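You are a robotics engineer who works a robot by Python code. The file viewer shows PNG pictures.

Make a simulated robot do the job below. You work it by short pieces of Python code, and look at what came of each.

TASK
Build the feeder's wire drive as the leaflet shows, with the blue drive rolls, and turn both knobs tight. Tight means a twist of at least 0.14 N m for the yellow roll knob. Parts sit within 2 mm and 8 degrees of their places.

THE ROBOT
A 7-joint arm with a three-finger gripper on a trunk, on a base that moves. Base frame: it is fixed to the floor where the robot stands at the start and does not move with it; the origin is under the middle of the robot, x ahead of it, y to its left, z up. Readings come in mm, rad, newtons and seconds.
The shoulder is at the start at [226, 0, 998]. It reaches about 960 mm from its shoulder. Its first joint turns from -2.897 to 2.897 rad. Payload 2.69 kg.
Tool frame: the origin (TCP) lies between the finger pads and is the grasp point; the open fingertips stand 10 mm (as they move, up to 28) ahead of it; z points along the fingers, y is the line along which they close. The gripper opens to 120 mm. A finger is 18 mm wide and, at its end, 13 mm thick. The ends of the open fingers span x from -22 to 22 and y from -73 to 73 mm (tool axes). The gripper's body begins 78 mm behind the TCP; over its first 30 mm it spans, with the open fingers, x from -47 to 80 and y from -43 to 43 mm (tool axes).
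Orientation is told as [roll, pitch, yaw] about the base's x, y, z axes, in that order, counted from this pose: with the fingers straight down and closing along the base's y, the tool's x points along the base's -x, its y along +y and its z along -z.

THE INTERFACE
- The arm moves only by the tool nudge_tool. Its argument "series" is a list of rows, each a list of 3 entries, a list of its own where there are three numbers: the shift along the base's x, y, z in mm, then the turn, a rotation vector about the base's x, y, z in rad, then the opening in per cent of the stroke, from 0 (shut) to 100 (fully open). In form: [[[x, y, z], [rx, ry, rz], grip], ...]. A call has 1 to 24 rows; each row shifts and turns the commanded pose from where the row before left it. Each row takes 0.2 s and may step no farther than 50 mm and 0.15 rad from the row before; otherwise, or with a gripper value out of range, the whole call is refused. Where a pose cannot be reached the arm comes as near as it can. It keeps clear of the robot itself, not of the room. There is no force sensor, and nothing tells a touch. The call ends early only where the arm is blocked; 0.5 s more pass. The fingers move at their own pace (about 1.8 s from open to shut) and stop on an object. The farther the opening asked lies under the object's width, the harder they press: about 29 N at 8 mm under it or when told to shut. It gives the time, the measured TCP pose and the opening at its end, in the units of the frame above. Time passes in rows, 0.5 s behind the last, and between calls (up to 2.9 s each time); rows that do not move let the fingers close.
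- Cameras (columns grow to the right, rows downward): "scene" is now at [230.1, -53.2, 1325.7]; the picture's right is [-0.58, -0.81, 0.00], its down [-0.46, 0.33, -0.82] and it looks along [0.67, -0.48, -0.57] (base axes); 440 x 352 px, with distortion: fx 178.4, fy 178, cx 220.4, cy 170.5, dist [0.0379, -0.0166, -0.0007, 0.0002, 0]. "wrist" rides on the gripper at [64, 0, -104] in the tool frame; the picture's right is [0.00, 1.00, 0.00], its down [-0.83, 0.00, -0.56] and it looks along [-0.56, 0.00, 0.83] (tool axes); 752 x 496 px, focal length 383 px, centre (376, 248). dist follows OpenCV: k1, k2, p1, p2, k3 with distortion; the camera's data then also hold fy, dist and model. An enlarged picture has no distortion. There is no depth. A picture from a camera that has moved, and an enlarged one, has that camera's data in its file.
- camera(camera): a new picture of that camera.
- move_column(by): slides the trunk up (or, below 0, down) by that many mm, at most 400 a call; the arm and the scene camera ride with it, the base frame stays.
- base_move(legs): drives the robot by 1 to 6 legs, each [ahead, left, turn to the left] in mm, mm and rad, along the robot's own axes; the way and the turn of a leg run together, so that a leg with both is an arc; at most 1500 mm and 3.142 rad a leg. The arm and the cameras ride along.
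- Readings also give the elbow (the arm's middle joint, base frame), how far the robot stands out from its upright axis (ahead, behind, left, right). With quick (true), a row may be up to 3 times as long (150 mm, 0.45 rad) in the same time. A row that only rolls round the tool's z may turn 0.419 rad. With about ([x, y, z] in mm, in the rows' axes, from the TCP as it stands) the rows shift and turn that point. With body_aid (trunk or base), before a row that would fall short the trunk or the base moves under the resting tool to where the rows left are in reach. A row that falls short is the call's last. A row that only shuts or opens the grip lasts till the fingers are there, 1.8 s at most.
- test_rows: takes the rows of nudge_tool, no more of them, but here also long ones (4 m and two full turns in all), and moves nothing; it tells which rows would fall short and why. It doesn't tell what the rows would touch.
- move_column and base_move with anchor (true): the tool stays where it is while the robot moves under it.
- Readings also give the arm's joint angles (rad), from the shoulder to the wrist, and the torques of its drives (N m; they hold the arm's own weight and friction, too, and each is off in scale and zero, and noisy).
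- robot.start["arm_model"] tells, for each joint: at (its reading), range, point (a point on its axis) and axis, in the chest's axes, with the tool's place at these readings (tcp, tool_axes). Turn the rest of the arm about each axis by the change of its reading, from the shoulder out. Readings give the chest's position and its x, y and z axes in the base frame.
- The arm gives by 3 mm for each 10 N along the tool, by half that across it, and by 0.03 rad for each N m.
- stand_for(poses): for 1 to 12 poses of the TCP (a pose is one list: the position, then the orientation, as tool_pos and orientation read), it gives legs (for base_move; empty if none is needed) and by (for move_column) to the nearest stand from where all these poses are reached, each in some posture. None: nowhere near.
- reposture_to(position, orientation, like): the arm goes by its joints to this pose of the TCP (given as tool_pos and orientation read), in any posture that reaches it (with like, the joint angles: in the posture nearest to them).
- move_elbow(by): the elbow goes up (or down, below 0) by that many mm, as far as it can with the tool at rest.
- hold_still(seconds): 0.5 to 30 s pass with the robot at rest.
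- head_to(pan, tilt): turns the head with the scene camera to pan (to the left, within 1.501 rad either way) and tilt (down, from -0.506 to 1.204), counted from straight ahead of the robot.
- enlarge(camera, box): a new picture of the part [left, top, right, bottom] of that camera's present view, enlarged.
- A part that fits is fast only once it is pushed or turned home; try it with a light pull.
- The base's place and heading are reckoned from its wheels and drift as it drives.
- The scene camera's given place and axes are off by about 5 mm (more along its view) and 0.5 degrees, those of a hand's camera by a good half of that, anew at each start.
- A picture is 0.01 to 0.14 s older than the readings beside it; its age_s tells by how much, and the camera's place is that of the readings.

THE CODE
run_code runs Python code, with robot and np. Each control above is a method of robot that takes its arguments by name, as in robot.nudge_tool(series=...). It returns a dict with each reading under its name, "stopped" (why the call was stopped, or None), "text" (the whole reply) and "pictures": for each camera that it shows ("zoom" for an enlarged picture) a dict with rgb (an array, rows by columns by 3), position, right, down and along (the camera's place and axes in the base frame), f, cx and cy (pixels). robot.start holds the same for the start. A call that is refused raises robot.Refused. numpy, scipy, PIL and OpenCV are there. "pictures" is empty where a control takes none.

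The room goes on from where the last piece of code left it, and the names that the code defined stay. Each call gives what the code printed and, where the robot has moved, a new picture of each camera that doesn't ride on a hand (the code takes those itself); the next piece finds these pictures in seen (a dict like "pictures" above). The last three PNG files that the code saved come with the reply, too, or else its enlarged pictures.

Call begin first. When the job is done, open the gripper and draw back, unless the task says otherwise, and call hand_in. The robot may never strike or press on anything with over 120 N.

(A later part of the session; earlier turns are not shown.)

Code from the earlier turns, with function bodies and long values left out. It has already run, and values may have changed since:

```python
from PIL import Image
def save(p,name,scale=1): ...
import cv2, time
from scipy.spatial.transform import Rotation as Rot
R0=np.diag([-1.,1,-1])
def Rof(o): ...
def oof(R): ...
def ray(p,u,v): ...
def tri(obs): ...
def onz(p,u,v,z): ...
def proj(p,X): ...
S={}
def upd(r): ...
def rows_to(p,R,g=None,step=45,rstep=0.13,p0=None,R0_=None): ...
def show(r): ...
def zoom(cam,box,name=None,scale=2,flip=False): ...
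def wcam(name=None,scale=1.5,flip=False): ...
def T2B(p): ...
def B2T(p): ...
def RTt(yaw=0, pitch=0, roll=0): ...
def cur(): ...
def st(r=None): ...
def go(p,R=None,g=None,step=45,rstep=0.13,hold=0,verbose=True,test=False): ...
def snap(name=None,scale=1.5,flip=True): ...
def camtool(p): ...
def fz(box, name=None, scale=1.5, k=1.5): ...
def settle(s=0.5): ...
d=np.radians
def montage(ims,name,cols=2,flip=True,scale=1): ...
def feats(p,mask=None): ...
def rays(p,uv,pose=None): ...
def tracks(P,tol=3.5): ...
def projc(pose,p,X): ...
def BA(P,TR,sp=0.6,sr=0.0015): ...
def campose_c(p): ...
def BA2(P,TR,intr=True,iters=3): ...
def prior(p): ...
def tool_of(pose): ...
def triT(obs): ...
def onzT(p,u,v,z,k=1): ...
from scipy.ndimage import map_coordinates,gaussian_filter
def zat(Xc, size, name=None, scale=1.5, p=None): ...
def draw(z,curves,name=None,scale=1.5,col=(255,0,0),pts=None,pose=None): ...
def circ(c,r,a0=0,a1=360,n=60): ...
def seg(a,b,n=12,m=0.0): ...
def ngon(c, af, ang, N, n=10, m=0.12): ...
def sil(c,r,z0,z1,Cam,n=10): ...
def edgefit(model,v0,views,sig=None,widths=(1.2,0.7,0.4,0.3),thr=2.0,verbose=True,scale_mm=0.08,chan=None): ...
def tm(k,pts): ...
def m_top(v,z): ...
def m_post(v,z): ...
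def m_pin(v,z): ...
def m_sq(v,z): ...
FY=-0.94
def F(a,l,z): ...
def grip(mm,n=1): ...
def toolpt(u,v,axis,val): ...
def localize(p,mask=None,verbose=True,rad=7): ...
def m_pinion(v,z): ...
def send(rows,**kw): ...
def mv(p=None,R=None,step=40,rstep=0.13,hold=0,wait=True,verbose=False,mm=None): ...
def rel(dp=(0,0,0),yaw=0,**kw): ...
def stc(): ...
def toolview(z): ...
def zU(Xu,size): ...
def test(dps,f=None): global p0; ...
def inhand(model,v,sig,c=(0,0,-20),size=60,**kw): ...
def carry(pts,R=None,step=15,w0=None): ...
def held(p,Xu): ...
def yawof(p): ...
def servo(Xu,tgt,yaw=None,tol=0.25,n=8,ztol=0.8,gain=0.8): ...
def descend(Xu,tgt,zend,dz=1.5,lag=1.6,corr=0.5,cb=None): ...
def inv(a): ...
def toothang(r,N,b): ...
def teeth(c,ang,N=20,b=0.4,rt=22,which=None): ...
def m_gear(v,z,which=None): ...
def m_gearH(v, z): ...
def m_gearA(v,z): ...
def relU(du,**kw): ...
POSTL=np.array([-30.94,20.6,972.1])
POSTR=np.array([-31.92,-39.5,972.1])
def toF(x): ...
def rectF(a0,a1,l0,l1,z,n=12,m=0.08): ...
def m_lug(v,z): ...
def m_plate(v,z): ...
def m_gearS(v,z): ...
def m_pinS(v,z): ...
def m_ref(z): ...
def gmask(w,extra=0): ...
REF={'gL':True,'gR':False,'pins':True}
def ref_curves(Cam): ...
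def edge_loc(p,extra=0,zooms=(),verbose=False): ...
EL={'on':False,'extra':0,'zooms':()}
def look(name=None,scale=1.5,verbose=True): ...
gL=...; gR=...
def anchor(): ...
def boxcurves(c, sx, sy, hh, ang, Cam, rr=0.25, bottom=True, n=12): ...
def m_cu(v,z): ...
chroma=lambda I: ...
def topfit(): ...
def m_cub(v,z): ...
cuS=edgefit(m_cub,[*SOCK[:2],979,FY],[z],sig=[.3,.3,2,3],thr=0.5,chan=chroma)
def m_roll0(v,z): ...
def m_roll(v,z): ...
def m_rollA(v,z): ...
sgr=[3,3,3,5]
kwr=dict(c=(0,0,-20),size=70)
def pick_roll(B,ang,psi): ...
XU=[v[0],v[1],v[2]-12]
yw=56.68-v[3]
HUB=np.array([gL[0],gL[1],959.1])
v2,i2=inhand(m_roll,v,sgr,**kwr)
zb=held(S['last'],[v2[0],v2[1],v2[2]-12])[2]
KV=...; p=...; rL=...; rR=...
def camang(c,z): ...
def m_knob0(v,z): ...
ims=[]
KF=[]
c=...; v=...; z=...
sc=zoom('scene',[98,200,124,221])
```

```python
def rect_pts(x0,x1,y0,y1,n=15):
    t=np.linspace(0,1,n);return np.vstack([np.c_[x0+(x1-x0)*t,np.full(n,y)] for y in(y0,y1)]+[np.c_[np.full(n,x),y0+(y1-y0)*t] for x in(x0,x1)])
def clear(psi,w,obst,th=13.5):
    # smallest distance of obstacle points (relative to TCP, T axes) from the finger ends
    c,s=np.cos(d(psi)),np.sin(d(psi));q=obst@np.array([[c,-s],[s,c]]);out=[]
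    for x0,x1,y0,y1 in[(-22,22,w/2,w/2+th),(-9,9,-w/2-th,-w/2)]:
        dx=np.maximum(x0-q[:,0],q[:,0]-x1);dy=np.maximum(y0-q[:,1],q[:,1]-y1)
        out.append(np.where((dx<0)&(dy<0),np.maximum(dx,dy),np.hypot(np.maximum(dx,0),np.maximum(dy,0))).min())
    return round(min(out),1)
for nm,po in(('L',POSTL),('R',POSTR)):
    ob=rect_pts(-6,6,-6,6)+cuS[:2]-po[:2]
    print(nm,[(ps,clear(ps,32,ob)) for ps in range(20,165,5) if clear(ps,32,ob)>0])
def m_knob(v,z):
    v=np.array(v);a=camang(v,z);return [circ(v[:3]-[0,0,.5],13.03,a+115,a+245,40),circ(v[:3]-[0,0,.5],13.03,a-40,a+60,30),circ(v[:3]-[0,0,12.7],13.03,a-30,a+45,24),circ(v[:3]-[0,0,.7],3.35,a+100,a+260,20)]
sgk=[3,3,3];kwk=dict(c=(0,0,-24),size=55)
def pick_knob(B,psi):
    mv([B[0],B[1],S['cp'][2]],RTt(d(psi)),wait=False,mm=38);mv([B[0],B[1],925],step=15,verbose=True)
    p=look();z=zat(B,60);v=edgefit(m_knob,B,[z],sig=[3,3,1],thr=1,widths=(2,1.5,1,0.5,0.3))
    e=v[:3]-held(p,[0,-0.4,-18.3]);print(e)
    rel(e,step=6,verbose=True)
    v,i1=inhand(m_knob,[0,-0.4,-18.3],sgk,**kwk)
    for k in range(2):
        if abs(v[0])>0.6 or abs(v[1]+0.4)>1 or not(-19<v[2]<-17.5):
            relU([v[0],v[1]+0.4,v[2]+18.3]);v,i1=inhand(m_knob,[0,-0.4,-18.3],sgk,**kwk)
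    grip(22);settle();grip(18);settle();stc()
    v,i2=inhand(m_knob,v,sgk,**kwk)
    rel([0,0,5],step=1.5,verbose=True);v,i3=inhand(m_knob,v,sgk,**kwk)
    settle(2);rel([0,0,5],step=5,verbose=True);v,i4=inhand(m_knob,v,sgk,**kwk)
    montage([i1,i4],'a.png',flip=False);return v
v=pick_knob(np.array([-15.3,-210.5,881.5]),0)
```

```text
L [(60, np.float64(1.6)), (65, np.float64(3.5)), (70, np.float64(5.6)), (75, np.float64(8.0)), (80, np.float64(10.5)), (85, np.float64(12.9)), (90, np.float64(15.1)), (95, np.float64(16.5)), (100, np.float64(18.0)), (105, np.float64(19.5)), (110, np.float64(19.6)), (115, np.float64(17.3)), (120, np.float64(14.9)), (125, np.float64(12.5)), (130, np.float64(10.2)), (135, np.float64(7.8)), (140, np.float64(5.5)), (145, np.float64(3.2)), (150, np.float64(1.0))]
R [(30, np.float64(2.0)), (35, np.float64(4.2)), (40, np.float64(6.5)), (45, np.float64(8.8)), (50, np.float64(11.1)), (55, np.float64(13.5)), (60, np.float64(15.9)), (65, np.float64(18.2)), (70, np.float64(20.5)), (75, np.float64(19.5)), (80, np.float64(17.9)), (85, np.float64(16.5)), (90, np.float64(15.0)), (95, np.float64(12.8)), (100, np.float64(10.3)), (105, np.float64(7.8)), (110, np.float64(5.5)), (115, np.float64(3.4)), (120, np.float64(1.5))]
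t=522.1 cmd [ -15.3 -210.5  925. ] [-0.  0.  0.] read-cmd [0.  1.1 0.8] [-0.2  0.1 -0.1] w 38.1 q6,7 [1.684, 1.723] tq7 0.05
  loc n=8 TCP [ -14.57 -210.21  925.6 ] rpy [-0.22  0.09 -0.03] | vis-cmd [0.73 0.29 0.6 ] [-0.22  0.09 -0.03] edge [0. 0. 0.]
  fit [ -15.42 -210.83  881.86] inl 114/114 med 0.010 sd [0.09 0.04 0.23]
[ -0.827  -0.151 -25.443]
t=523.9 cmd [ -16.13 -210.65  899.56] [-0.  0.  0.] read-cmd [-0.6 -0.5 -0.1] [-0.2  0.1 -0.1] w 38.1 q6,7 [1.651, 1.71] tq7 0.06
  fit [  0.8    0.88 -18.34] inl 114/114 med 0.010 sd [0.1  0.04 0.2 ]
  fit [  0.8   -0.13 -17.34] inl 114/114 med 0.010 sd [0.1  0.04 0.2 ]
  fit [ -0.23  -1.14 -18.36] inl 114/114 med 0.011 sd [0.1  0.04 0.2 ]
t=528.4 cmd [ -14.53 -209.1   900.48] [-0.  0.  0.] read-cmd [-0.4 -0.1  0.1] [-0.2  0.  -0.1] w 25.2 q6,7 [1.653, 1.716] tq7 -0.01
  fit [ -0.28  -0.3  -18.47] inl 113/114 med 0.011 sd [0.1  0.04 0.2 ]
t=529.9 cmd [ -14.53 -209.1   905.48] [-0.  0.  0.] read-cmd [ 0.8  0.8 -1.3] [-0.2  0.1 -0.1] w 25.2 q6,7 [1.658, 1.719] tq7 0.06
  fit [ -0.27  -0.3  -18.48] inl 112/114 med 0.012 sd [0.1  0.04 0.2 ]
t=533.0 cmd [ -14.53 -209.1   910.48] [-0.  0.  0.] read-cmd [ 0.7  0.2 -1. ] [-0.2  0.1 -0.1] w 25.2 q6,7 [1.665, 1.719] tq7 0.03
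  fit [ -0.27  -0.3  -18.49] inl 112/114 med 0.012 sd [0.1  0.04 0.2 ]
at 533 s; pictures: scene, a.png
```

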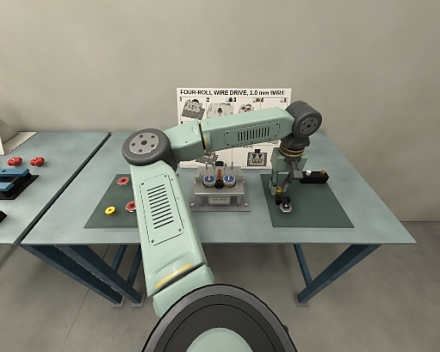

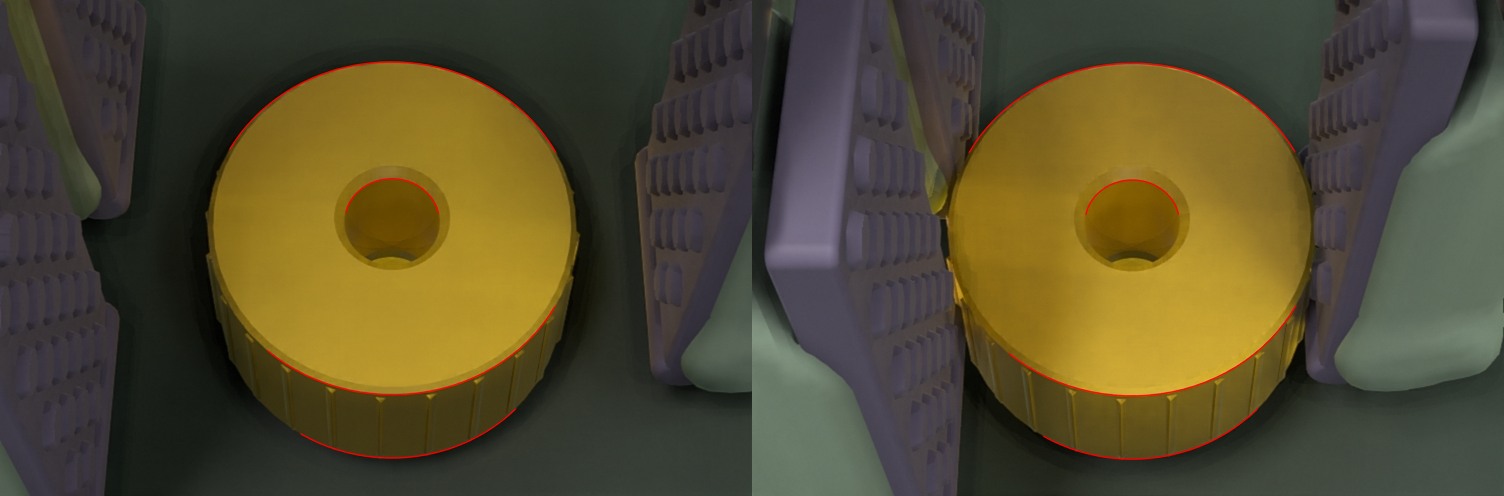

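```python
c=S['cp'].copy()
carry([[c[0],c[1],960],[-25,-190,1030]])
carry([[POSTR[0],POSTR[1],1030]],RTt(d(115)));carry([[POSTR[0],POSTR[1],1015]],step=8);stc()
_ref=ref_curves
def ref_curves(Cam):
    cs=_ref(Cam)
    if REF.get('rL'): cs+=[circ(rL[:3],15.5,n=36)]
    if REF.get('rR'): cs+=[circ(rR[:3],15.5,n=36)]
    return cs
REF.update(rL=True,rR=False);EL.update(on=True,extra=55,zooms=[])
v,i1=inhand(m_knob,v,sgk,**kwk)
XU=[v[0],v[1],v[2]-18]
servo(XU,[*POSTR[:2],974],115,tol=0.45,n=5)
ok=descend(XU,POSTR,958,dz=1.0,lag=1.5,corr=0.3)
v2,i2=inhand(m_knob,v,sgk,**kwk);p=S['last']
montage([i2,draw(p,p['ecs'],None,1)],'a.png',flip=False)
```

```text
t=544.0 cmd [ -31.92  -39.5  1015.  ] [ -0.   0. 115.] read-cmd [-0.3 -0.5  0.2] [ 0.2 -0.2 -0.1] w 25.2 q6,7 [1.686, 0.065] tq7 0.07
  fit [ -0.24  -0.31 -18.54] inl 110/114 med 0.017 sd [0.1  0.04 0.21]
   servo 0 err [-0.14  2.04 -4.35] yaw err 0.13 n 5
   servo 1 err [ 0.89 -1.    0.46] yaw err 0.17 n 3
   servo 2 err [-0.09  0.08  0.23] yaw err 0.16 n 2
   z 973.78 exy [-0.09  0.07] lag 0.00 rpy [ -0.27  -0.07 114.84] w 25.2 n 2 
   z 973.76 exy [-0.09  0.08] lag 0.99 rpy [ -0.28  -0.06 114.84] w 25.2 n 2 
   z 972.18 exy [-0.1   0.09] lag 0.40 rpy [ -0.31  -0.08 114.85] w 25.2 n 2 
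   z 971.01 exy [-0.11  1.11] lag 0.23 rpy [ -0.31  -0.07 114.88] w 25.2 n 3 
   z 970.07 exy [-0.12  0.1 ] lag 0.30 rpy [ -0.29  -0.09 114.87] w 25.2 n 3 
   z 969.24 exy [-0.05  0.11] lag 0.47 rpy [ -0.27  -0.02 114.85] w 25.2 n 3 
   z 968.05 exy [-0.5  -0.08] lag 0.27 rpy [ -0.15  -0.13 114.84] w 25.2 n 0 
   z 967.20 exy [-0.47 -0.06] lag 0.42 rpy [ -0.24  -0.04 114.86] w 25.2 n 2 
   z 965.98 exy [-0.19  0.04] lag 0.21 rpy [ -0.22  -0.1  114.85] w 25.2 n 3 
   z 964.57 exy [ 0.19 -0.04] lag -0.21 rpy [ -0.16  -0.11 114.87] w 25.2 n 1 
   z 964.58 exy [ 0.25 -0.04] lag 0.81 rpy [ -0.02  -0.11 114.81] w 25.2 n 2 
   z 964.60 exy [ 0.26 -0.08] lag 1.82 rpy [ -0.06  -0.05 114.8 ] w 25.2 n 2 
   resistance
  fit [ -0.19  -0.32 -18.69] inl 109/114 med 0.022 sd [0.1  0.04 0.21]
at 557 s; pictures: scene, a.png
```

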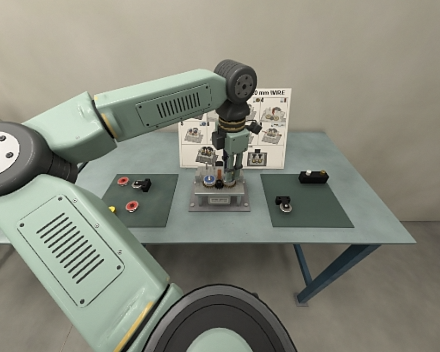

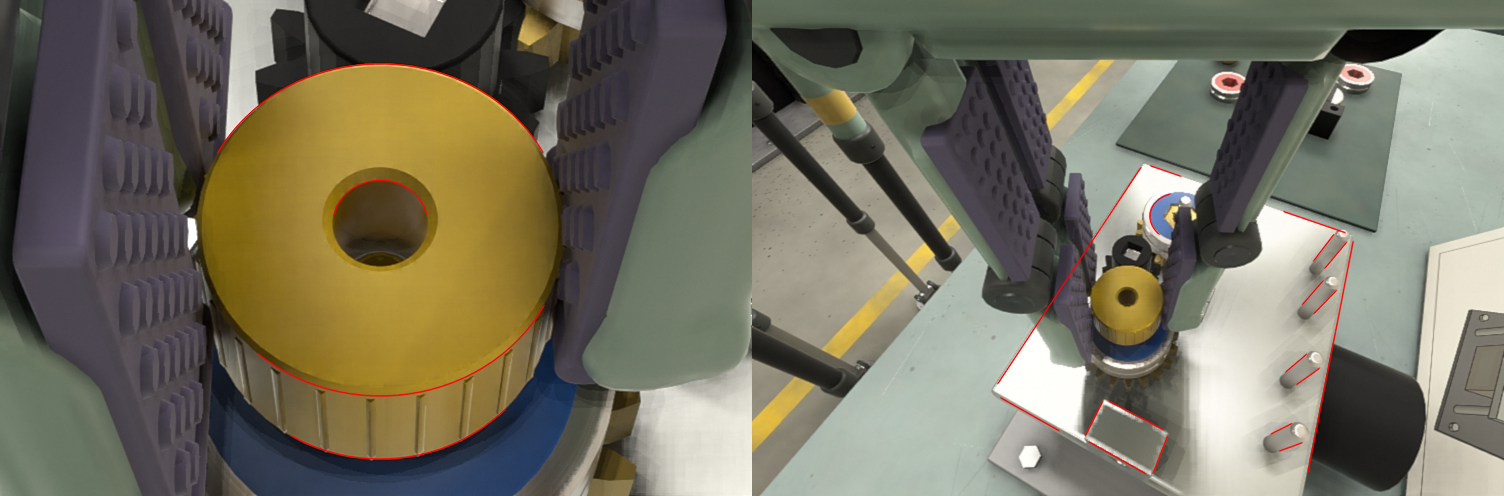

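```python
from scipy.ndimage import gaussian_filter1d
def ribphase(z,v):
    th=np.radians(np.arange(148,223.01,0.25));g=z['rgb'].astype(float).mean(2);prof=0
    for dz in np.linspace(3,10,8):
        uv=projc(z['pose'],z,np.c_[v[0]+13.1*np.cos(th),v[1]+13.1*np.sin(th),np.full(len(th),v[2]-dz)])-0.5
        prof=prof+map_coordinates(g,[uv[:,1],uv[:,0]],order=1)
    e=np.gradient(gaussian_filter1d(prof,1))**2;e=np.sqrt(gaussian_filter1d(e,3));e=(e-e.mean())*np.hanning(len(e))
    c=(e*np.exp(1j*24*th)).sum();return (np.degrees(np.angle(c))/24)%15
def tq7(n=4): return np.mean([settle()['joint torques'][6] for _ in range(n)])
def kstate(v,po,nt=2,tag=''):
    t=tq7(nt) if nt else np.nan
    p=look(verbose=False);z=zU((0,0,-24),55);S['z']=z
    v=edgefit(m_knob,v,[z],sig=sgk,thr=1,widths=(1.5,1,0.5,0.3),verbose=False);x=held(p,v);rp=ribphase(z,v)
    print(tag,'yaw %.1f'%yawof(p),'yawlag %.2f'%((yawof(p)-np.degrees(oof(S['cR']))[2]+180)%360-180),'top %.2f'%x[2],'exy',(x[:2]-po[:2]).round(2),'inhand',v.round(2),'rib %.1f'%rp,'abs %.1f'%((rp+yawof(p))%15),'tq %.3f'%t,'vis-cmd',(p['vp']-S['cp']).round(1),'w',S['w'])
    return v,x
def turn(dy,v,dz=0,rstep=0.2,wait=True):
    Rn=Rot.from_euler('z',d(dy)).as_matrix()@S['cR'];u=R0@np.array([v[0],v[1],0])
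    return mv(S['cp']+S['cR']@u-Rn@u+[0,0,dz],Rn,rstep=rstep,wait=wait)
v,x=kstate(v,POSTR,4);ims=[S['z']['rgb']]
for i in range(4):
    turn(-20,v);v,x=kstate(v,POSTR,4)
ims.append(S['z']['rgb']);montage(ims,'a.png')
```

```text
yaw 114.8 yawlag -0.18 top 982.43 exy [-0.29  0.07] inhand [ -0.2   -0.32 -18.69] rib 12.2 abs 7.0 tq 0.003 vis-cmd [-1.  -1.4  1.1] w 25.2
 yaw 94.9 yawlag -0.14 top 982.10 exy [-0.22  0.03] inhand [ -0.2   -0.29 -18.7 ] rib 12.5 abs 2.4 tq 0.078 vis-cmd [-0.9 -1.5  0.8] w 25.2
 yaw 74.9 yawlag -0.08 top 982.08 exy [-0.16  0.2 ] inhand [ -0.19  -0.3  -18.74] rib 12.4 abs 12.3 tq 0.080 vis-cmd [-0.8 -1.3  0.8] w 25.2
 yaw 54.7 yawlag -0.25 top 982.18 exy [-0.14  0.21] inhand [ -0.19  -0.3  -18.75] rib 12.3 abs 7.0 tq 0.065 vis-cmd [-0.8 -1.3  0.9] w 25.2
 yaw 34.6 yawlag -0.37 top 981.59 exy [-0.07  0.34] inhand [ -0.09  -0.27 -19.  ] rib 12.4 abs 2.1 tq 0.055 vis-cmd [-0.8 -1.3  0.6] w 25.2
at 572 s; pictures: scene, a.png
```

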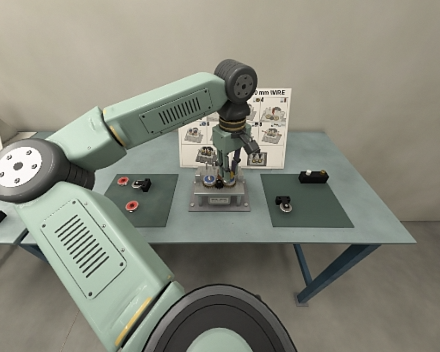

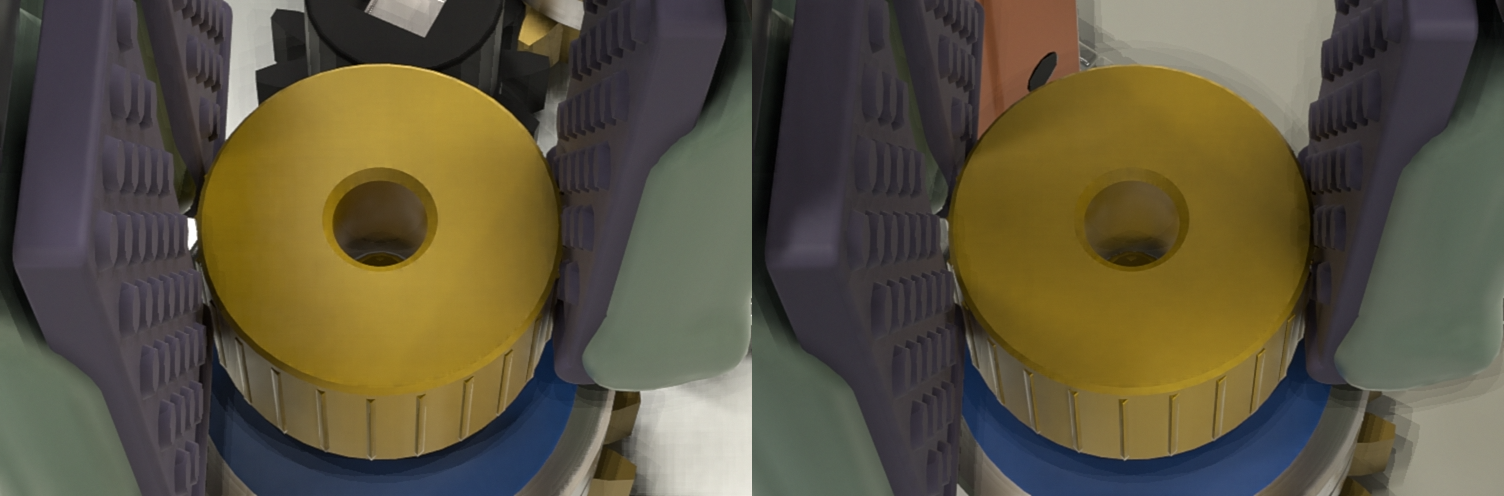

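```python
def regrip(v,po,psi0,sq=18,press=1.0,up=1.0):
    rel([0,0,up],wait=False,mm=31.5,hold=2)
    turn(psi0-np.degrees(oof(S['cR']))[2],[0,0],rstep=0.25)
    v,x=kstate(v,po,0,'open')
    for k in range(2):
        if abs(v[0]+0.2)>0.7 or abs(v[1]+0.35)>0.8 or abs(v[2]+18.4)>0.6:
            relU(np.array([v[0]+0.2,v[1]+0.35,v[2]+18.4])*0.8);v,x=kstate(v,po,0,'open')
        else: break
    grip(sq);rel([0,0,-press])
    return kstate(v,po,0,'shut')
def stroke(v,po,n=4,dy=-20,dz=-0.12):
    r0=None
    for i in range(n):
        turn(dy,v,dz);v,x=kstate(v,po,2)
    return v,x
for s in range(2):
    v,x=regrip(v,POSTR,115);v,x=stroke(v,POSTR,2,-40,-0.25)
Image.fromarray(np.rot90(S['z']['rgb'],2)).save('a.png')
```

```text
open yaw 114.8 yawlag -0.22 top 982.25 exy [-0.3  -0.04] inhand [  0.33  -0.61 -18.38] rib 7.6 abs 2.4 tq nan vis-cmd [-1.4 -2.4 -0.4] w 31.4
shut yaw 114.9 yawlag -0.15 top 982.28 exy [-0.28 -0.01] inhand [  0.41  -0.33 -18.37] rib 7.3 abs 2.2 tq nan vis-cmd [-1.1 -2.3  0.6] w 25.7
 yaw 74.7 yawlag -0.30 top 981.86 exy [-0.16  0.21] inhand [  0.31  -0.33 -18.32] rib 7.8 abs 7.5 tq 0.035 vis-cmd [-1.  -1.9  0.4] w 25.7
 yaw 34.6 yawlag -0.42 top 981.43 exy [-0.01  0.4 ] inhand [  0.31  -0.31 -18.59] rib 7.6 abs 12.2 tq 0.055 vis-cmd [-0.6 -1.7  0.5] w 25.1
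open yaw 114.7 yawlag -0.29 top 981.75 exy [-0.24  0.16] inhand [ -0.41  -0.02 -18.07] rib 2.7 abs 12.5 tq nan vis-cmd [-0.7 -1.8 -0.7] w 31.3
shut yaw 114.7 yawlag -0.28 top 981.84 exy [-0.17  0.17] inhand [ -0.35  -0.22 -18.05] rib 2.7 abs 12.4 tq nan vis-cmd [-0.8 -2.   0.4] w 25.2
 yaw 74.6 yawlag -0.39 top 981.67 exy [-0.15  0.2 ] inhand [ -0.36  -0.2  -18.08] rib 2.9 abs 2.5 tq 0.060 vis-cmd [-0.8 -1.8  0.5] w 25.2
 yaw 34.9 yawlag -0.09 top 981.23 exy [-0.06  0.36] inhand [ -0.32  -0.22 -18.32] rib 2.7 abs 7.6 tq 0.085 vis-cmd [-0.7 -1.7  0.5] w 25.2
at 592 s; pictures: scene, a.png
```

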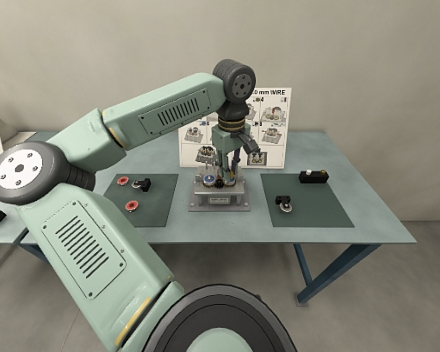

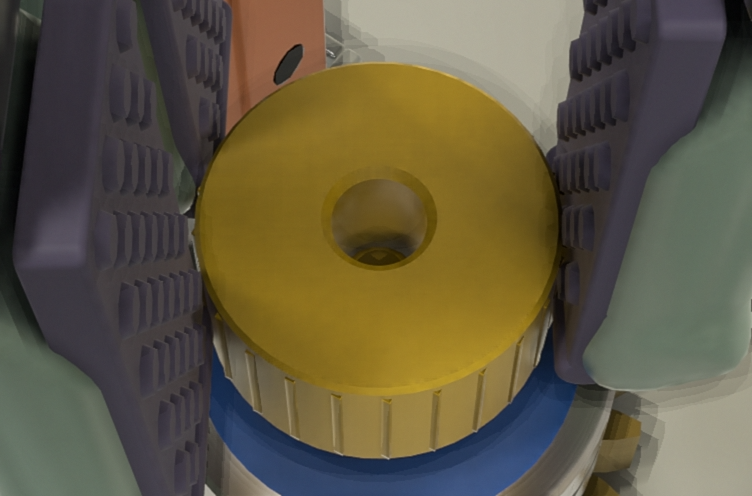

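```python
import io,contextlib
KS={}
def kstate(v,po,nt=2,tag='',quiet=False):
    t=tq7(nt) if nt else np.nan
    p=look(verbose=False);z=zU((0,0,-24),55);S['z']=z
    v=edgefit(m_knob,v,[z],sig=sgk,thr=1,widths=(1.5,1,0.5,0.3),verbose=False);x=held(p,v);rp=ribphase(z,v)
    KS.update(t=t,rib=rp,lag=(yawof(p)-np.degrees(oof(S['cR']))[2]+180)%360-180,top=x[2],yaw=yawof(p))
    if not quiet: print(tag,'yaw %.1f'%yawof(p),'lag %.2f'%KS['lag'],'top %.2f'%x[2],'exy',(x[:2]-po[:2]).round(2),'in',v.round(1),'rib %.1f'%rp,'abs %.1f'%((rp+yawof(p))%15),'tq %.3f'%t,'vc',(p['vp']-S['cp']).round(1),'w',S['w'])
    return v,x
def rundown(v,po,psi0,n,sq=22,steps=2):
    for s in range(n):
        with contextlib.redirect_stdout(io.StringIO()): v,x=regrip(v,po,psi0,sq,press=0.6)
        r0=KS['rib'];top0=KS['top'];msg=''
        for i in range(steps):
            turn(-80/steps,v,-0.22/steps,rstep=0.12);v,x=kstate(v,po,2,quiet=True)
            sl=(KS['rib']-r0+7.5)%15-7.5;msg+=' | slip %.1f tq %.3f lag %.2f'%(sl,KS['t'],KS['lag'])
            if abs(sl)>1.5 or KS['t']>0.15: print('stroke',s,'top %.2f'%top0,msg,'STOP at yaw %.1f'%KS['yaw']);return v,True
        print('stroke',s,'top %.2f -> %.2f'%(top0,KS['top']),msg,'in',v.round(1),'w',S['w'])
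    return v,False
t0=time.time();v,done=rundown(v,POSTR,115,6);print(time.time()-t0)
Image.fromarray(np.rot90(S['z']['rgb'],2)).save('a.png')
```

```text
stroke 0 top 981.98 -> 980.85  | slip 0.1 tq 0.050 lag -0.18 | slip 0.0 tq 0.055 lag -0.20 in [  0.2  -0.2 -18.4] w 25.3
stroke 1 top 981.82 -> 980.78  | slip 0.2 tq 0.020 lag -0.41 | slip 0.8 tq 0.070 lag -0.40 in [ -0.4  -0.3 -19.3] w 25.7
stroke 2 top 981.35 -> 980.52  | slip -0.2 tq 0.040 lag -0.41 | slip -0.2 tq 0.025 lag -0.48 in [ -0.1  -0.3 -18.3] w 25.2
stroke 3 top 981.25 -> 980.29  | slip -0.3 tq 0.005 lag -0.59 | slip -0.2 tq 0.080 lag -0.57 in [  0.4  -0.3 -18.2] w 25.3
stroke 4 top 981.02 -> 980.05  | slip 0.5 tq 0.055 lag -0.74 | slip 1.2 tq 0.060 lag -0.87 in [  0.2  -0.2 -18.6] w 25.1
stroke 5 top 980.53 -> 979.86  | slip -0.1 tq 0.030 lag -0.51 | slip -0.2 tq 0.050 lag -0.54 in [ -0.   -0.3 -18.7] w 25.3
169.2801375389099
at 661 s; pictures: scene, a.png
```

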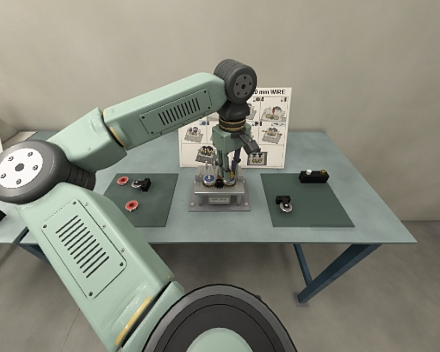

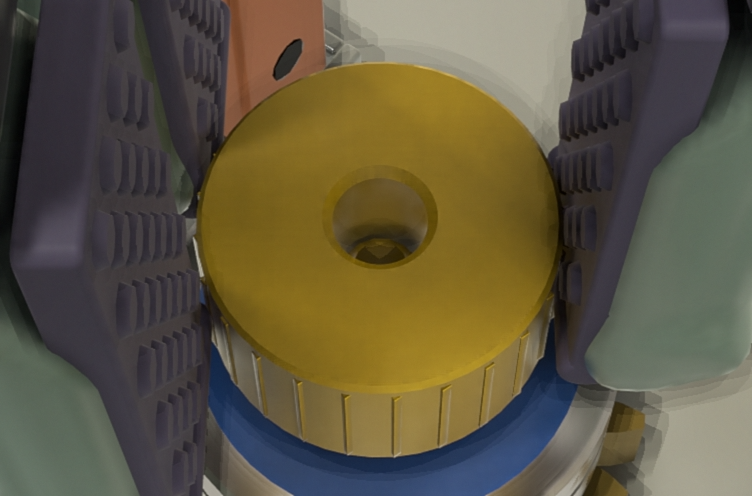

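```python
t0=time.time();v,done=rundown(v,POSTR,115.4,7);print(time.time()-t0,done)
Image.fromarray(np.rot90(S['z']['rgb'],2)).save('a.png')
```

```text
stroke 0 top 980.51 -> 979.59  | slip 0.0 tq 0.100 lag -0.63 | slip -0.0 tq 0.070 lag -0.67 in [ -0.7  -0.2 -18.9] w 25.4
stroke 1 top 980.15 -> 979.43  | slip 1.4 tq 0.040 lag -0.55 | slip 1.4 tq 0.025 lag -0.78 in [ -0.2  -0.2 -18.9] w 25.3
stroke 2 top 980.08 -> 979.20  | slip 0.4 tq 0.055 lag -0.79 | slip 0.2 tq 0.050 lag -1.04 in [ -0.6  -0.2 -18.6] w 25.9
stroke 3 top 979.81 -> 978.92  | slip 0.1 tq 0.065 lag -0.85 | slip 0.0 tq 0.055 lag -1.11 in [ -0.2  -0.3 -18.8] w 25.1
stroke 4 top 979.44 -> 978.67  | slip 0.3 tq 0.045 lag -0.75 | slip 0.3 tq 0.060 lag -0.94 in [  0.2  -0.3 -18.6] w 25.3
stroke 5 top 979.41  | slip 2.3 tq 0.065 lag -0.90 STOP at yaw 74.5
140.86488151550293 True
at 724 s; pictures: scene, a.png
```

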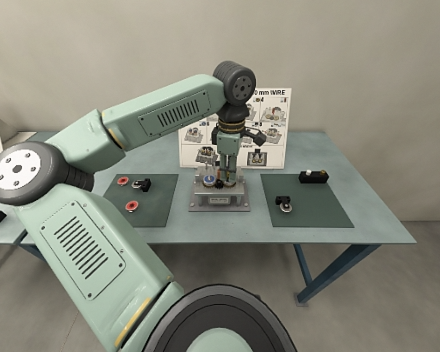

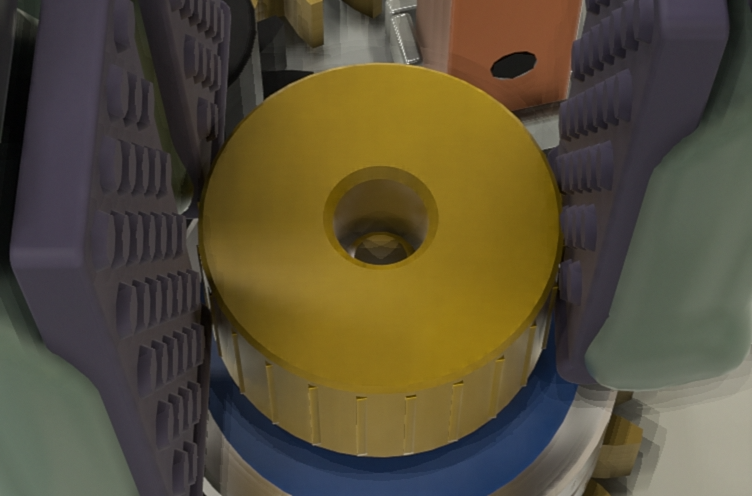

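```python
def anchor_yaw():
    S['cR']=Rot.from_euler('z',d(KS['lag'])).as_matrix()@S['cR']
anchor_yaw()
v,x=kstate(v,POSTR,4)
for i in range(4):
    turn(-9.8,v,0);v,x=kstate(v,POSTR,4)
    if KS['t']>0.2: break
Image.fromarray(np.rot90(S['z']['rgb'],2)).save('a.png')
```

```text
yaw 74.5 lag 0.00 top 978.99 exy [-0.2   0.23] in [  0.   -0.3 -19. ] rib 9.5 abs 9.0 tq 0.048 vc [-0.6 -3.9  1.6] w 25.1
 yaw 64.4 lag -0.28 top 978.91 exy [-0.12  0.26] in [ -0.   -0.3 -18.9] rib 9.7 abs 14.1 tq 0.048 vc [-0.3 -3.8  1.5] w 25.1
 yaw 54.7 lag -0.18 top 978.97 exy [-0.21  0.26] in [ -0.1  -0.3 -18.9] rib 9.4 abs 4.1 tq 0.060 vc [-0.4 -3.8  1.5] w 25.1
 yaw 44.9 lag -0.25 top 978.88 exy [-0.17  0.39] in [ -0.1  -0.3 -19. ] rib 9.2 abs 9.1 tq 0.062 vc [-0.4 -3.7  1.5] w 25.1
 yaw 35.0 lag -0.30 top 978.47 exy [-0.02  0.29] in [ -0.   -0.3 -19.1] rib 9.6 abs 14.6 tq 0.068 vc [-0.3 -3.8  1.3] w 25.1
at 739 s; pictures: scene, a.png
```

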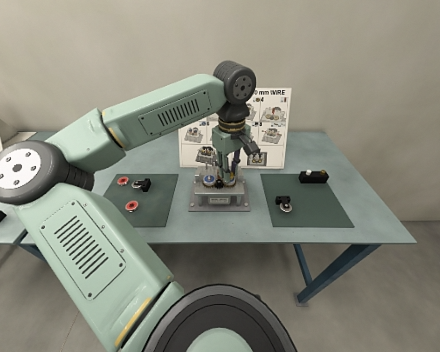

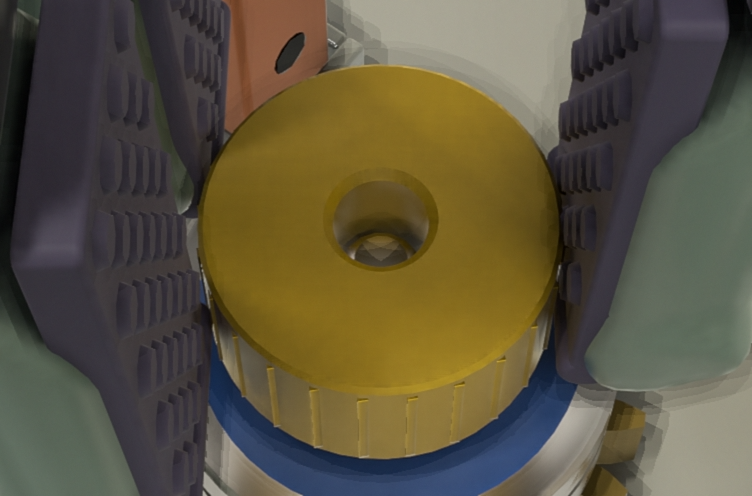

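```python
def rundown(v,po,psi0,n,sq=22,steps=2,slip=3.5):
    for s in range(n):
        anchor_yaw()
        with contextlib.redirect_stdout(io.StringIO()): v,x=regrip(v,po,psi0,sq,press=0.6)
        r0=KS['rib'];top0=KS['top'];msg=''
        for i in range(steps):
            turn(-79/steps,v,-0.22/steps,rstep=0.12);v,x=kstate(v,po,2,quiet=True)
            sl=(KS['rib']-r0+7.5)%15-7.5;r0=KS['rib'];msg+=' | slip %.1f tq %.3f lag %.2f'%(sl,KS['t'],KS['lag'])
            if abs(sl)>slip or KS['t']>0.135: print('stroke',s,'top %.2f'%top0,msg,'STOP at yaw %.1f'%KS['yaw']);return v,True
        print('stroke',s,'top %.2f -> %.2f'%(top0,KS['top']),msg,'in',v.round(1),'w',S['w'])
    return v,False
t0=time.time();v,done=rundown(v,POSTR,115,5,steps=4);print(time.time()-t0,done)
Image.fromarray(np.rot90(S['z']['rgb'],2)).save('a.png')
```

```text
stroke 0 top 979.16 -> 978.37  | slip -0.2 tq 0.050 lag 0.22 | slip 0.4 tq 0.090 lag 0.32 | slip -0.3 tq 0.070 lag 0.28 | slip -0.1 tq 0.060 lag 0.11 in [ -0.2  -0.2 -19.1] w 25.3
stroke 1 top 978.81 -> 978.22  | slip 0.2 tq 0.100 lag 0.32 | slip -0.0 tq 0.070 lag 0.05 | slip 0.3 tq 0.060 lag 0.07 | slip 0.6 tq 0.065 lag 0.06 in [  0.1  -0.2 -18.9] w 25.3
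stroke 2 top 978.63  | slip 0.5 tq 0.040 lag 0.18 | slip 0.3 tq 0.045 lag -0.05 | slip 0.1 tq 0.075 lag -0.05 | slip 5.6 tq 0.100 lag 0.34 STOP at yaw 36.3
111.88036799430847 True
at 784 s; pictures: scene, a.png
```

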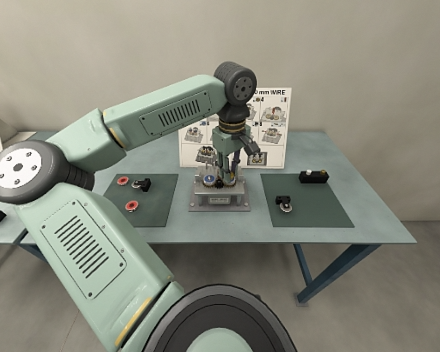

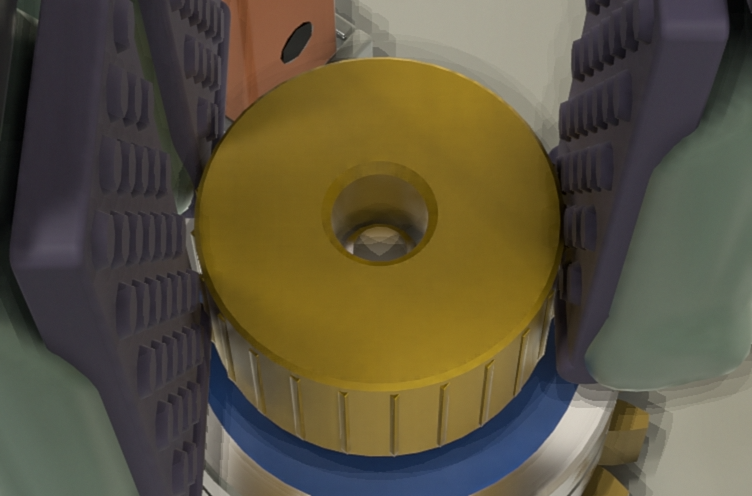

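```python
def regrip2(v,po,psi0,sq=17,top=-16):
    anchor_yaw();rel([0,0,0.8],wait=False,mm=31.5,hold=2)
    turn(psi0-np.degrees(oof(S['cR']))[2],[0,0],rstep=0.25)
    turn(-3,[0,0])
    v,x=kstate(v,po,8,'open')
    for k in range(4):
        if abs(v[0]+0.2)>0.6 or abs(v[1]+0.35)>0.7 or abs(v[2]-top)>0.7:
            e=np.array([v[0]+0.2,v[1]+0.35,v[2]-top])*0.85;relU(e);v,x=kstate(v-e,po,0,'open')
        else: break
    grip(sq);settle()
    return kstate(v,po,6,'shut')
v,x=regrip2(v,POSTR,112)
for i in range(10):
    turn(-4,v);v,x=kstate(v,POSTR,6)
    if KS['t']>0.3: break
Image.fromarray(np.rot90(S['z']['rgb'],2)).save('a.png')
```

```text
open yaw 109.0 lag 0.02 top 978.45 exy [-0.32 -0.05] in [  0.4  -0.5 -18.6] rib 7.4 abs 11.4 tq 0.045 vc [-0.8 -4.8  3.2] w 31.6
open yaw 109.0 lag 0.01 top 978.34 exy [-0.33 -0.02] in [  0.4  -0.5 -16.6] rib 7.4 abs 11.5 tq nan vc [-0.8 -5.3  3.3] w 31.6
shut yaw 109.2 lag 0.15 top 978.59 exy [-0.3  -0.04] in [  0.4  -0.2 -16.7] rib 7.3 abs 11.4 tq 0.110 vc [-0.4 -5.2  3.6] w 25.4
 yaw 105.0 lag 0.00 top 978.41 exy [-0.32  0.02] in [  0.2  -0.2 -16.5] rib 8.4 abs 8.4 tq 0.213 vc [-0.6 -4.9  3.2] w 25.3
 yaw 101.3 lag 0.33 top 978.24 exy [-0.27  0.02] in [  0.1  -0.2 -16.5] rib 9.0 abs 5.3 tq 0.225 vc [-0.5 -4.8  3. ] w 25.3
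 yaw 96.9 lag -0.11 top 978.38 exy [-0.19  0.02] in [ -0.1  -0.2 -16.4] rib 9.5 abs 1.4 tq 0.277 vc [-0.5 -4.6  3.1] w 25.3
 yaw 93.1 lag 0.12 top 978.22 exy [-0.17  0.1 ] in [ -0.   -0.2 -16.4] rib 10.6 abs 13.8 tq 0.275 vc [-0.6 -4.7  3. ] w 25.3
 yaw 88.9 lag -0.10 top 978.35 exy [-0.24  0.11] in [ -0.1  -0.2 -16.3] rib 13.6 abs 12.5 tq 0.165 vc [-0.6 -4.5  2.9] w 25.3
 yaw 85.2 lag 0.24 top 978.42 exy [-0.28  0.17] in [ -0.4  -0.2 -16.3] rib 1.9 abs 12.1 tq 0.307 vc [-0.6 -4.1  3. ] w 25.3
at 823 s; pictures: scene, a.png
```

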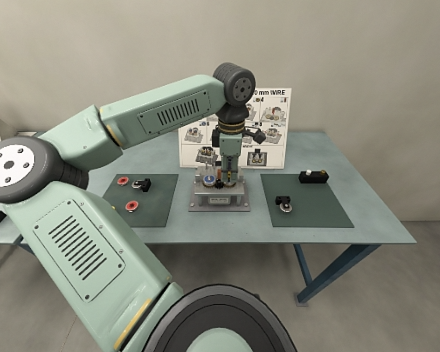

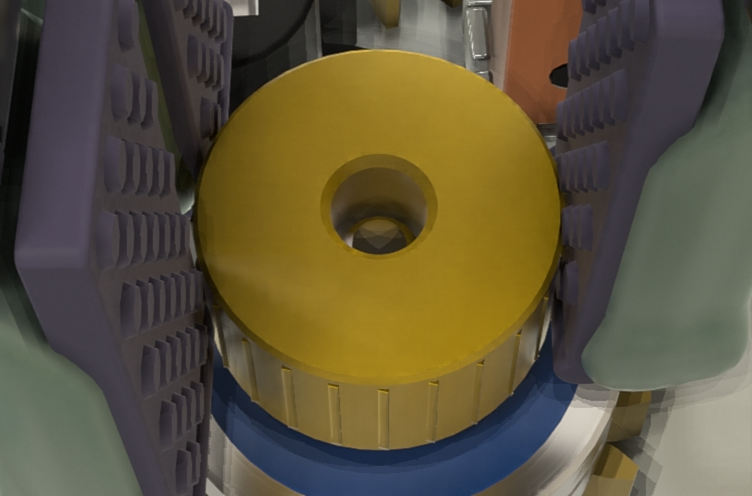

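```python
for i in range(3):
    turn(-3,v);v,x=kstate(v,POSTR,8)
Image.fromarray(np.rot90(S['z']['rgb'],2)).save('a.png')
```

```text
yaw 82.1 lag 0.14 top 978.21 exy [-0.2   0.14] in [ -0.3  -0.2 -16.3] rib 3.3 abs 10.5 tq 0.200 vc [-0.4 -4.4  2.9] w 25.3
 yaw 79.1 lag 0.12 top 978.21 exy [-0.23  0.2 ] in [ -0.2  -0.3 -16.4] rib 5.6 abs 9.8 tq 0.240 vc [-0.7 -4.3  2.9] w 25.3
 yaw 76.0 lag -0.03 top 978.12 exy [-0.17  0.22] in [ -0.1  -0.3 -16.3] rib 8.8 abs 9.7 tq 0.259 vc [-0.7 -4.4  2.8] w 25.3
at 838 s; pictures: scene, a.png
```

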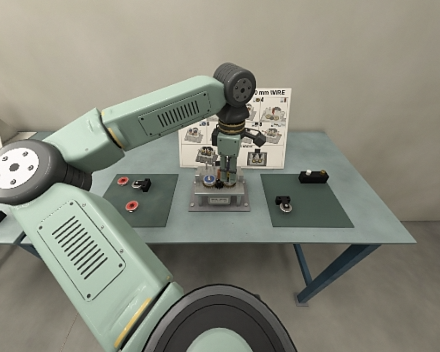

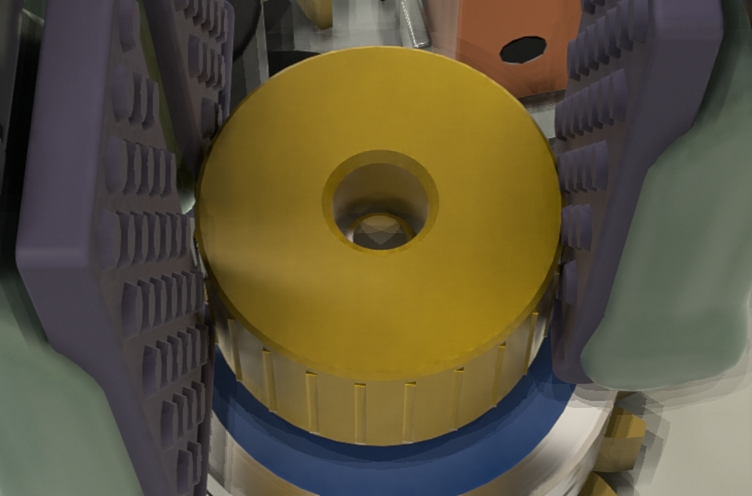

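```python
grip(32);settle();v,x=kstate(v,POSTR,6,'released');KRABS=(KS['rib']+KS['yaw'])%15
anchor();rel([0,0,40],step=8,wait=False);EL.update(on=False,extra=0)
mv([-50,150,1035],RTt(d(60)),wait=False);mv([-82,330,1000],RTt(d(45)),wait=False);mv([-82,330,960])
v=pick_knob(np.array([-81.9,330.5,881.5]),45)
```

```text
released yaw 76.0 lag -0.01 top 978.14 exy [-0.15  0.19] in [ -1.1  -0.6 -16.3] rib 8.7 abs 9.7 tq 0.037 vc [-0.6 -3.4  2.7] w 31.8
t=850.5 cmd [-81.9 330.5 925. ] [ 0.  0. 45.] read-cmd [ 1.5  0.3 -0.1] [ 0.  -0.1  0. ] w 37.9 q6,7 [1.688, 2.203] tq7 0.03
  loc n=0 TCP [-80.36 330.07 924.6 ] rpy [-0.16 -0.06 45.01] | vis-cmd [ 1.54 -0.43 -0.4 ] [-0.07 -0.16  0.01] edge [0. 0. 0.]
  fit [-81.48 329.33 881.34] inl 114/114 med 0.012 sd [0.07 0.07 0.23]
[ -1.454  -0.437 -24.961]
t=852.5 cmd [-83.35 330.06 900.04] [ 0.  0. 45.] read-cmd [ 1.2 -0.7  0.7] [ 0.  -0.1  0. ] w 37.9 q6,7 [1.656, 2.196] tq7 0.06
  fit [  0.5   -0.91 -18.45] inl 113/114 med 0.014 sd [0.1  0.04 0.2 ]
t=854.6 cmd [-83.35 330.06 900.04] [ 0.  0. 45.] read-cmd [ 1.2 -0.7  0.6] [ 0.  -0.1  0. ] w 25.6 q6,7 [1.656, 2.194] tq7 0.02
  fit [  0.56  -0.37 -18.45] inl 108/114 med 0.019 sd [0.11 0.04 0.22]
t=856.2 cmd [-83.35 330.06 905.04] [ 0.  0. 45.] read-cmd [ 1.5 -0.7 -1. ] [ 0.  -0.1  0. ] w 25.6 q6,7 [1.662, 2.196] tq7 0.02
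  fit [  0.55  -0.36 -18.43] inl 108/114 med 0.017 sd [0.1  0.04 0.22]
t=859.3 cmd [-83.35 330.06 910.04] [ 0.  0. 45.] read-cmd [ 1.7 -0.7 -1.4] [ 0.  -0.1  0. ] w 25.6 q6,7 [1.669, 2.197] tq7 0.03
  fit [  0.55  -0.36 -18.43] inl 108/114 med 0.018 sd [0.1  0.04 0.22]
at 859 s; pictures: scene, a.png
```

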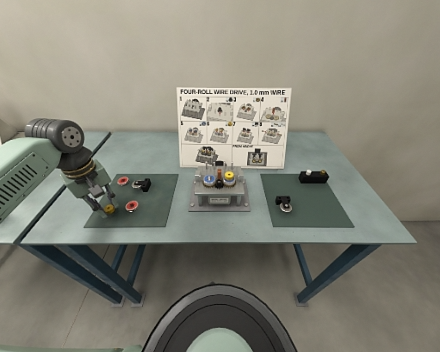

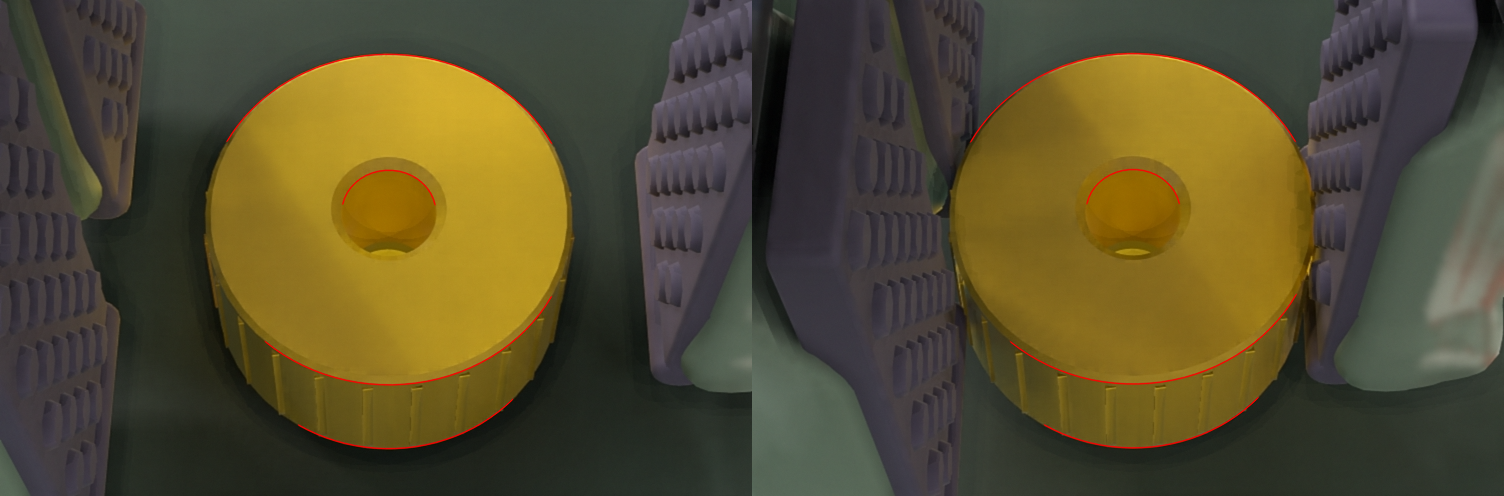

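```python
c=S['cp'].copy()
carry([[c[0],c[1],960],[-60,270,1035]])
carry([[-40,100,1035]],RTt(d(100)));carry([[POSTL[0],POSTL[1],1032]],RTt(d(144)));carry([[POSTL[0],POSTL[1],1015]],step=8);stc()
REF.update(rL=False,rR=False);EL.update(on=True,extra=55,zooms=[])
v,i1=inhand(m_knob,v,sgk,**kwk)
XU=[v[0],v[1],v[2]-18]
servo(XU,[*POSTL[:2],974],144,tol=0.45,n=5)
ok=descend(XU,POSTL,958,dz=1.0,lag=1.5,corr=0.3)
v,x=kstate(v,POSTL,2);p=S['last'];i1=draw(p,p['ecs'],None,1)
if 981.5<x[2]<983.5:
    v,x=stroke(v,POSTL,2,-39.5,-0.1)
p=S['last'];montage([i1,draw(p,p['ecs'],None,1)],'a.png',flip=False)
```

```text
t=871.3 cmd [ -30.94   20.6  1015.  ] [  0.   0. 144.] read-cmd [ 0.6 -0.5 -1.8] [ 0.2  0.3 -0.1] w 25.6 q6,7 [1.7, -0.291] tq7 0.05
  fit [  0.57  -0.34 -18.53] inl 108/114 med 0.023 sd [0.11 0.04 0.22]
   servo 0 err [-0.86 -0.06 -2.65] yaw err 0.08 n 2
   servo 1 err [ 0.16  0.1  -0.4 ] yaw err 0.09 n 2
   z 974.39 exy [0.15 0.1 ] lag 0.00 rpy [ -0.08  -0.33 143.91] w 25.6 n 2 
   z 973.34 exy [0.18 0.08] lag -0.05 rpy [ -0.06  -0.27 143.92] w 25.6 n 3 
   z 972.13 exy [0.17 0.06] lag -0.26 rpy [  0.02  -0.21 143.95] w 25.6 n 4 
   z 971.22 exy [0.11 0.07] lag -0.17 rpy [  0.03  -0.36 143.93] w 25.6 n 0 
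   z 971.19 exy [ 0.16 -0.89] lag 0.80 rpy [ -0.03  -0.26 143.94] w 25.6 n 0 
   z 969.66 exy [0.12 0.11] lag 0.27 rpy [  0.03  -0.33 143.93] w 25.6 n 1 
   z 968.66 exy [0.13 0.11] lag 0.27 rpy [  0.03  -0.31 143.96] w 25.6 n 3 
   z 967.80 exy [0.2  0.34] lag 0.41 rpy [ -0.02  -0.31 144.01] w 25.6 n 3 
   z 966.51 exy [0.13 0.09] lag 0.12 rpy [  0.06  -0.33 143.94] w 25.6 n 0 
   z 966.53 exy [0.13 0.11] lag 1.14 rpy [  0.06  -0.33 143.95] w 25.6 n 0 
   z 966.34 exy [-0.1   0.68] lag 1.94 rpy [ -0.08  -0.24 143.93] w 25.6 n 0 
   resistance
 yaw 143.9 lag -0.07 top 984.33 exy [ 0.18 -0.62] in [  0.6  -0.3 -18.6] rib 8.8 abs 2.7 tq 0.055 vc [ 1.3 -1.1  0.6] w 25.6
at 883 s; pictures: scene, a.png
```

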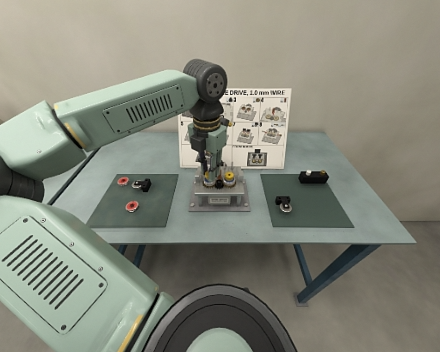

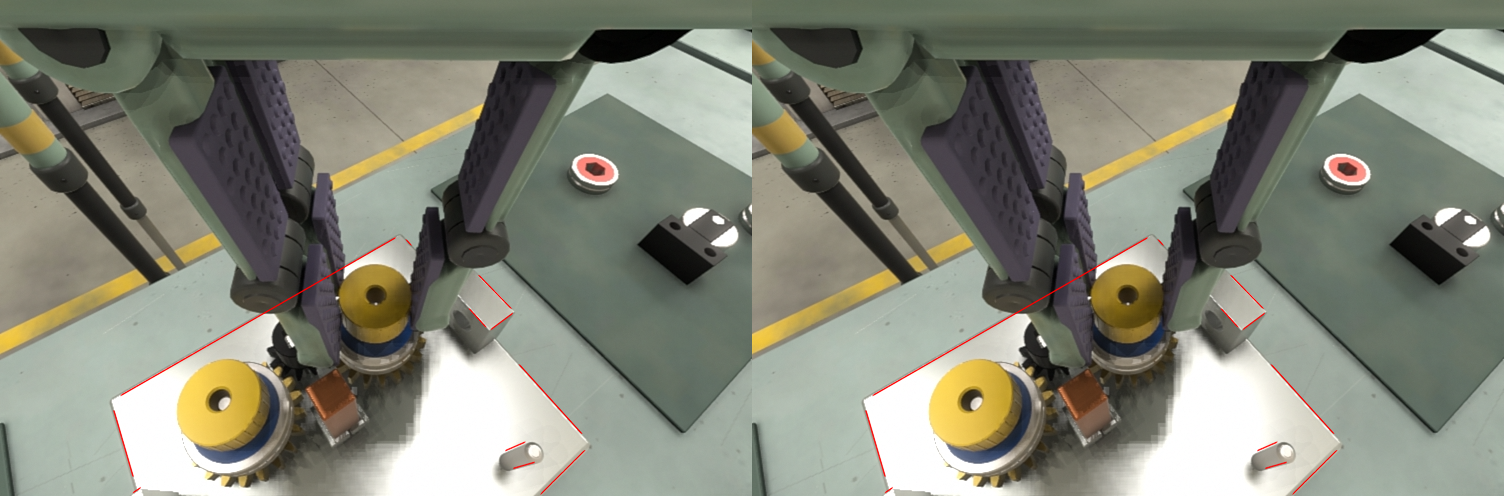

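```python
rel([0,0,3],step=1)
servo(XU,[*POSTL[:2],967.5],144,tol=0.3,n=5,ztol=1.2)
ok=descend(XU,POSTL,958,dz=1.0,lag=1.7,corr=0.4)
v,x=kstate(v,POSTL,2)
Image.fromarray(np.rot90(S['z']['rgb'],2)).save('a.png')
```

```text
servo 0 err [ 0.2   0.35 -0.2 ] yaw err -0.00 n 2
   servo 1 err [ 0.21  0.44 -0.27] yaw err -0.03 n 0
   servo 2 err [ 0.14 -0.94  0.16] yaw err 0.05 n 0
   servo 3 err [ 0.29  0.41 -0.07] yaw err 0.01 n 0
   servo 4 err [ 0.27  0.4  -0.1 ] yaw err 0.01 n 2
   z 967.62 exy [0.28 0.44] lag 0.00 rpy [ -0.05  -0.22 144.  ] w 25.6 n 3 
   z 966.11 exy [ 0.1 -1.1] lag -0.51 rpy [  0.02  -0.26 143.94] w 25.6 n 4 
   z 965.01 exy [ 0.14 -0.86] lag -0.60 rpy [  0.01  -0.22 143.9 ] w 25.6 n 2 
   z 964.64 exy [ 0.29 -0.13] lag 0.02 rpy [  0.06  -0.35 144.04] w 25.6 n 2 
   z 964.43 exy [ 0.23 -0.32] lag 0.81 rpy [  0.03  -0.43 144.02] w 25.6 n 0 
   z 964.31 exy [ 0.2  -0.43] lag 1.69 rpy [ -0.13  -0.41 143.98] w 25.6 n 4 
   z 964.32 exy [ 0.22 -0.43] lag 2.70 rpy [ -0.11  -0.48 143.98] w 25.6 n 4 
   resistance
 yaw 144.0 lag -0.02 top 982.07 exy [-0.05  0.23] in [  0.5  -0.3 -18.8] rib 8.6 abs 2.6 tq 0.000 vc [-0.2  0.5  1.8] w 25.6
at 895 s; pictures: scene, a.png
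```

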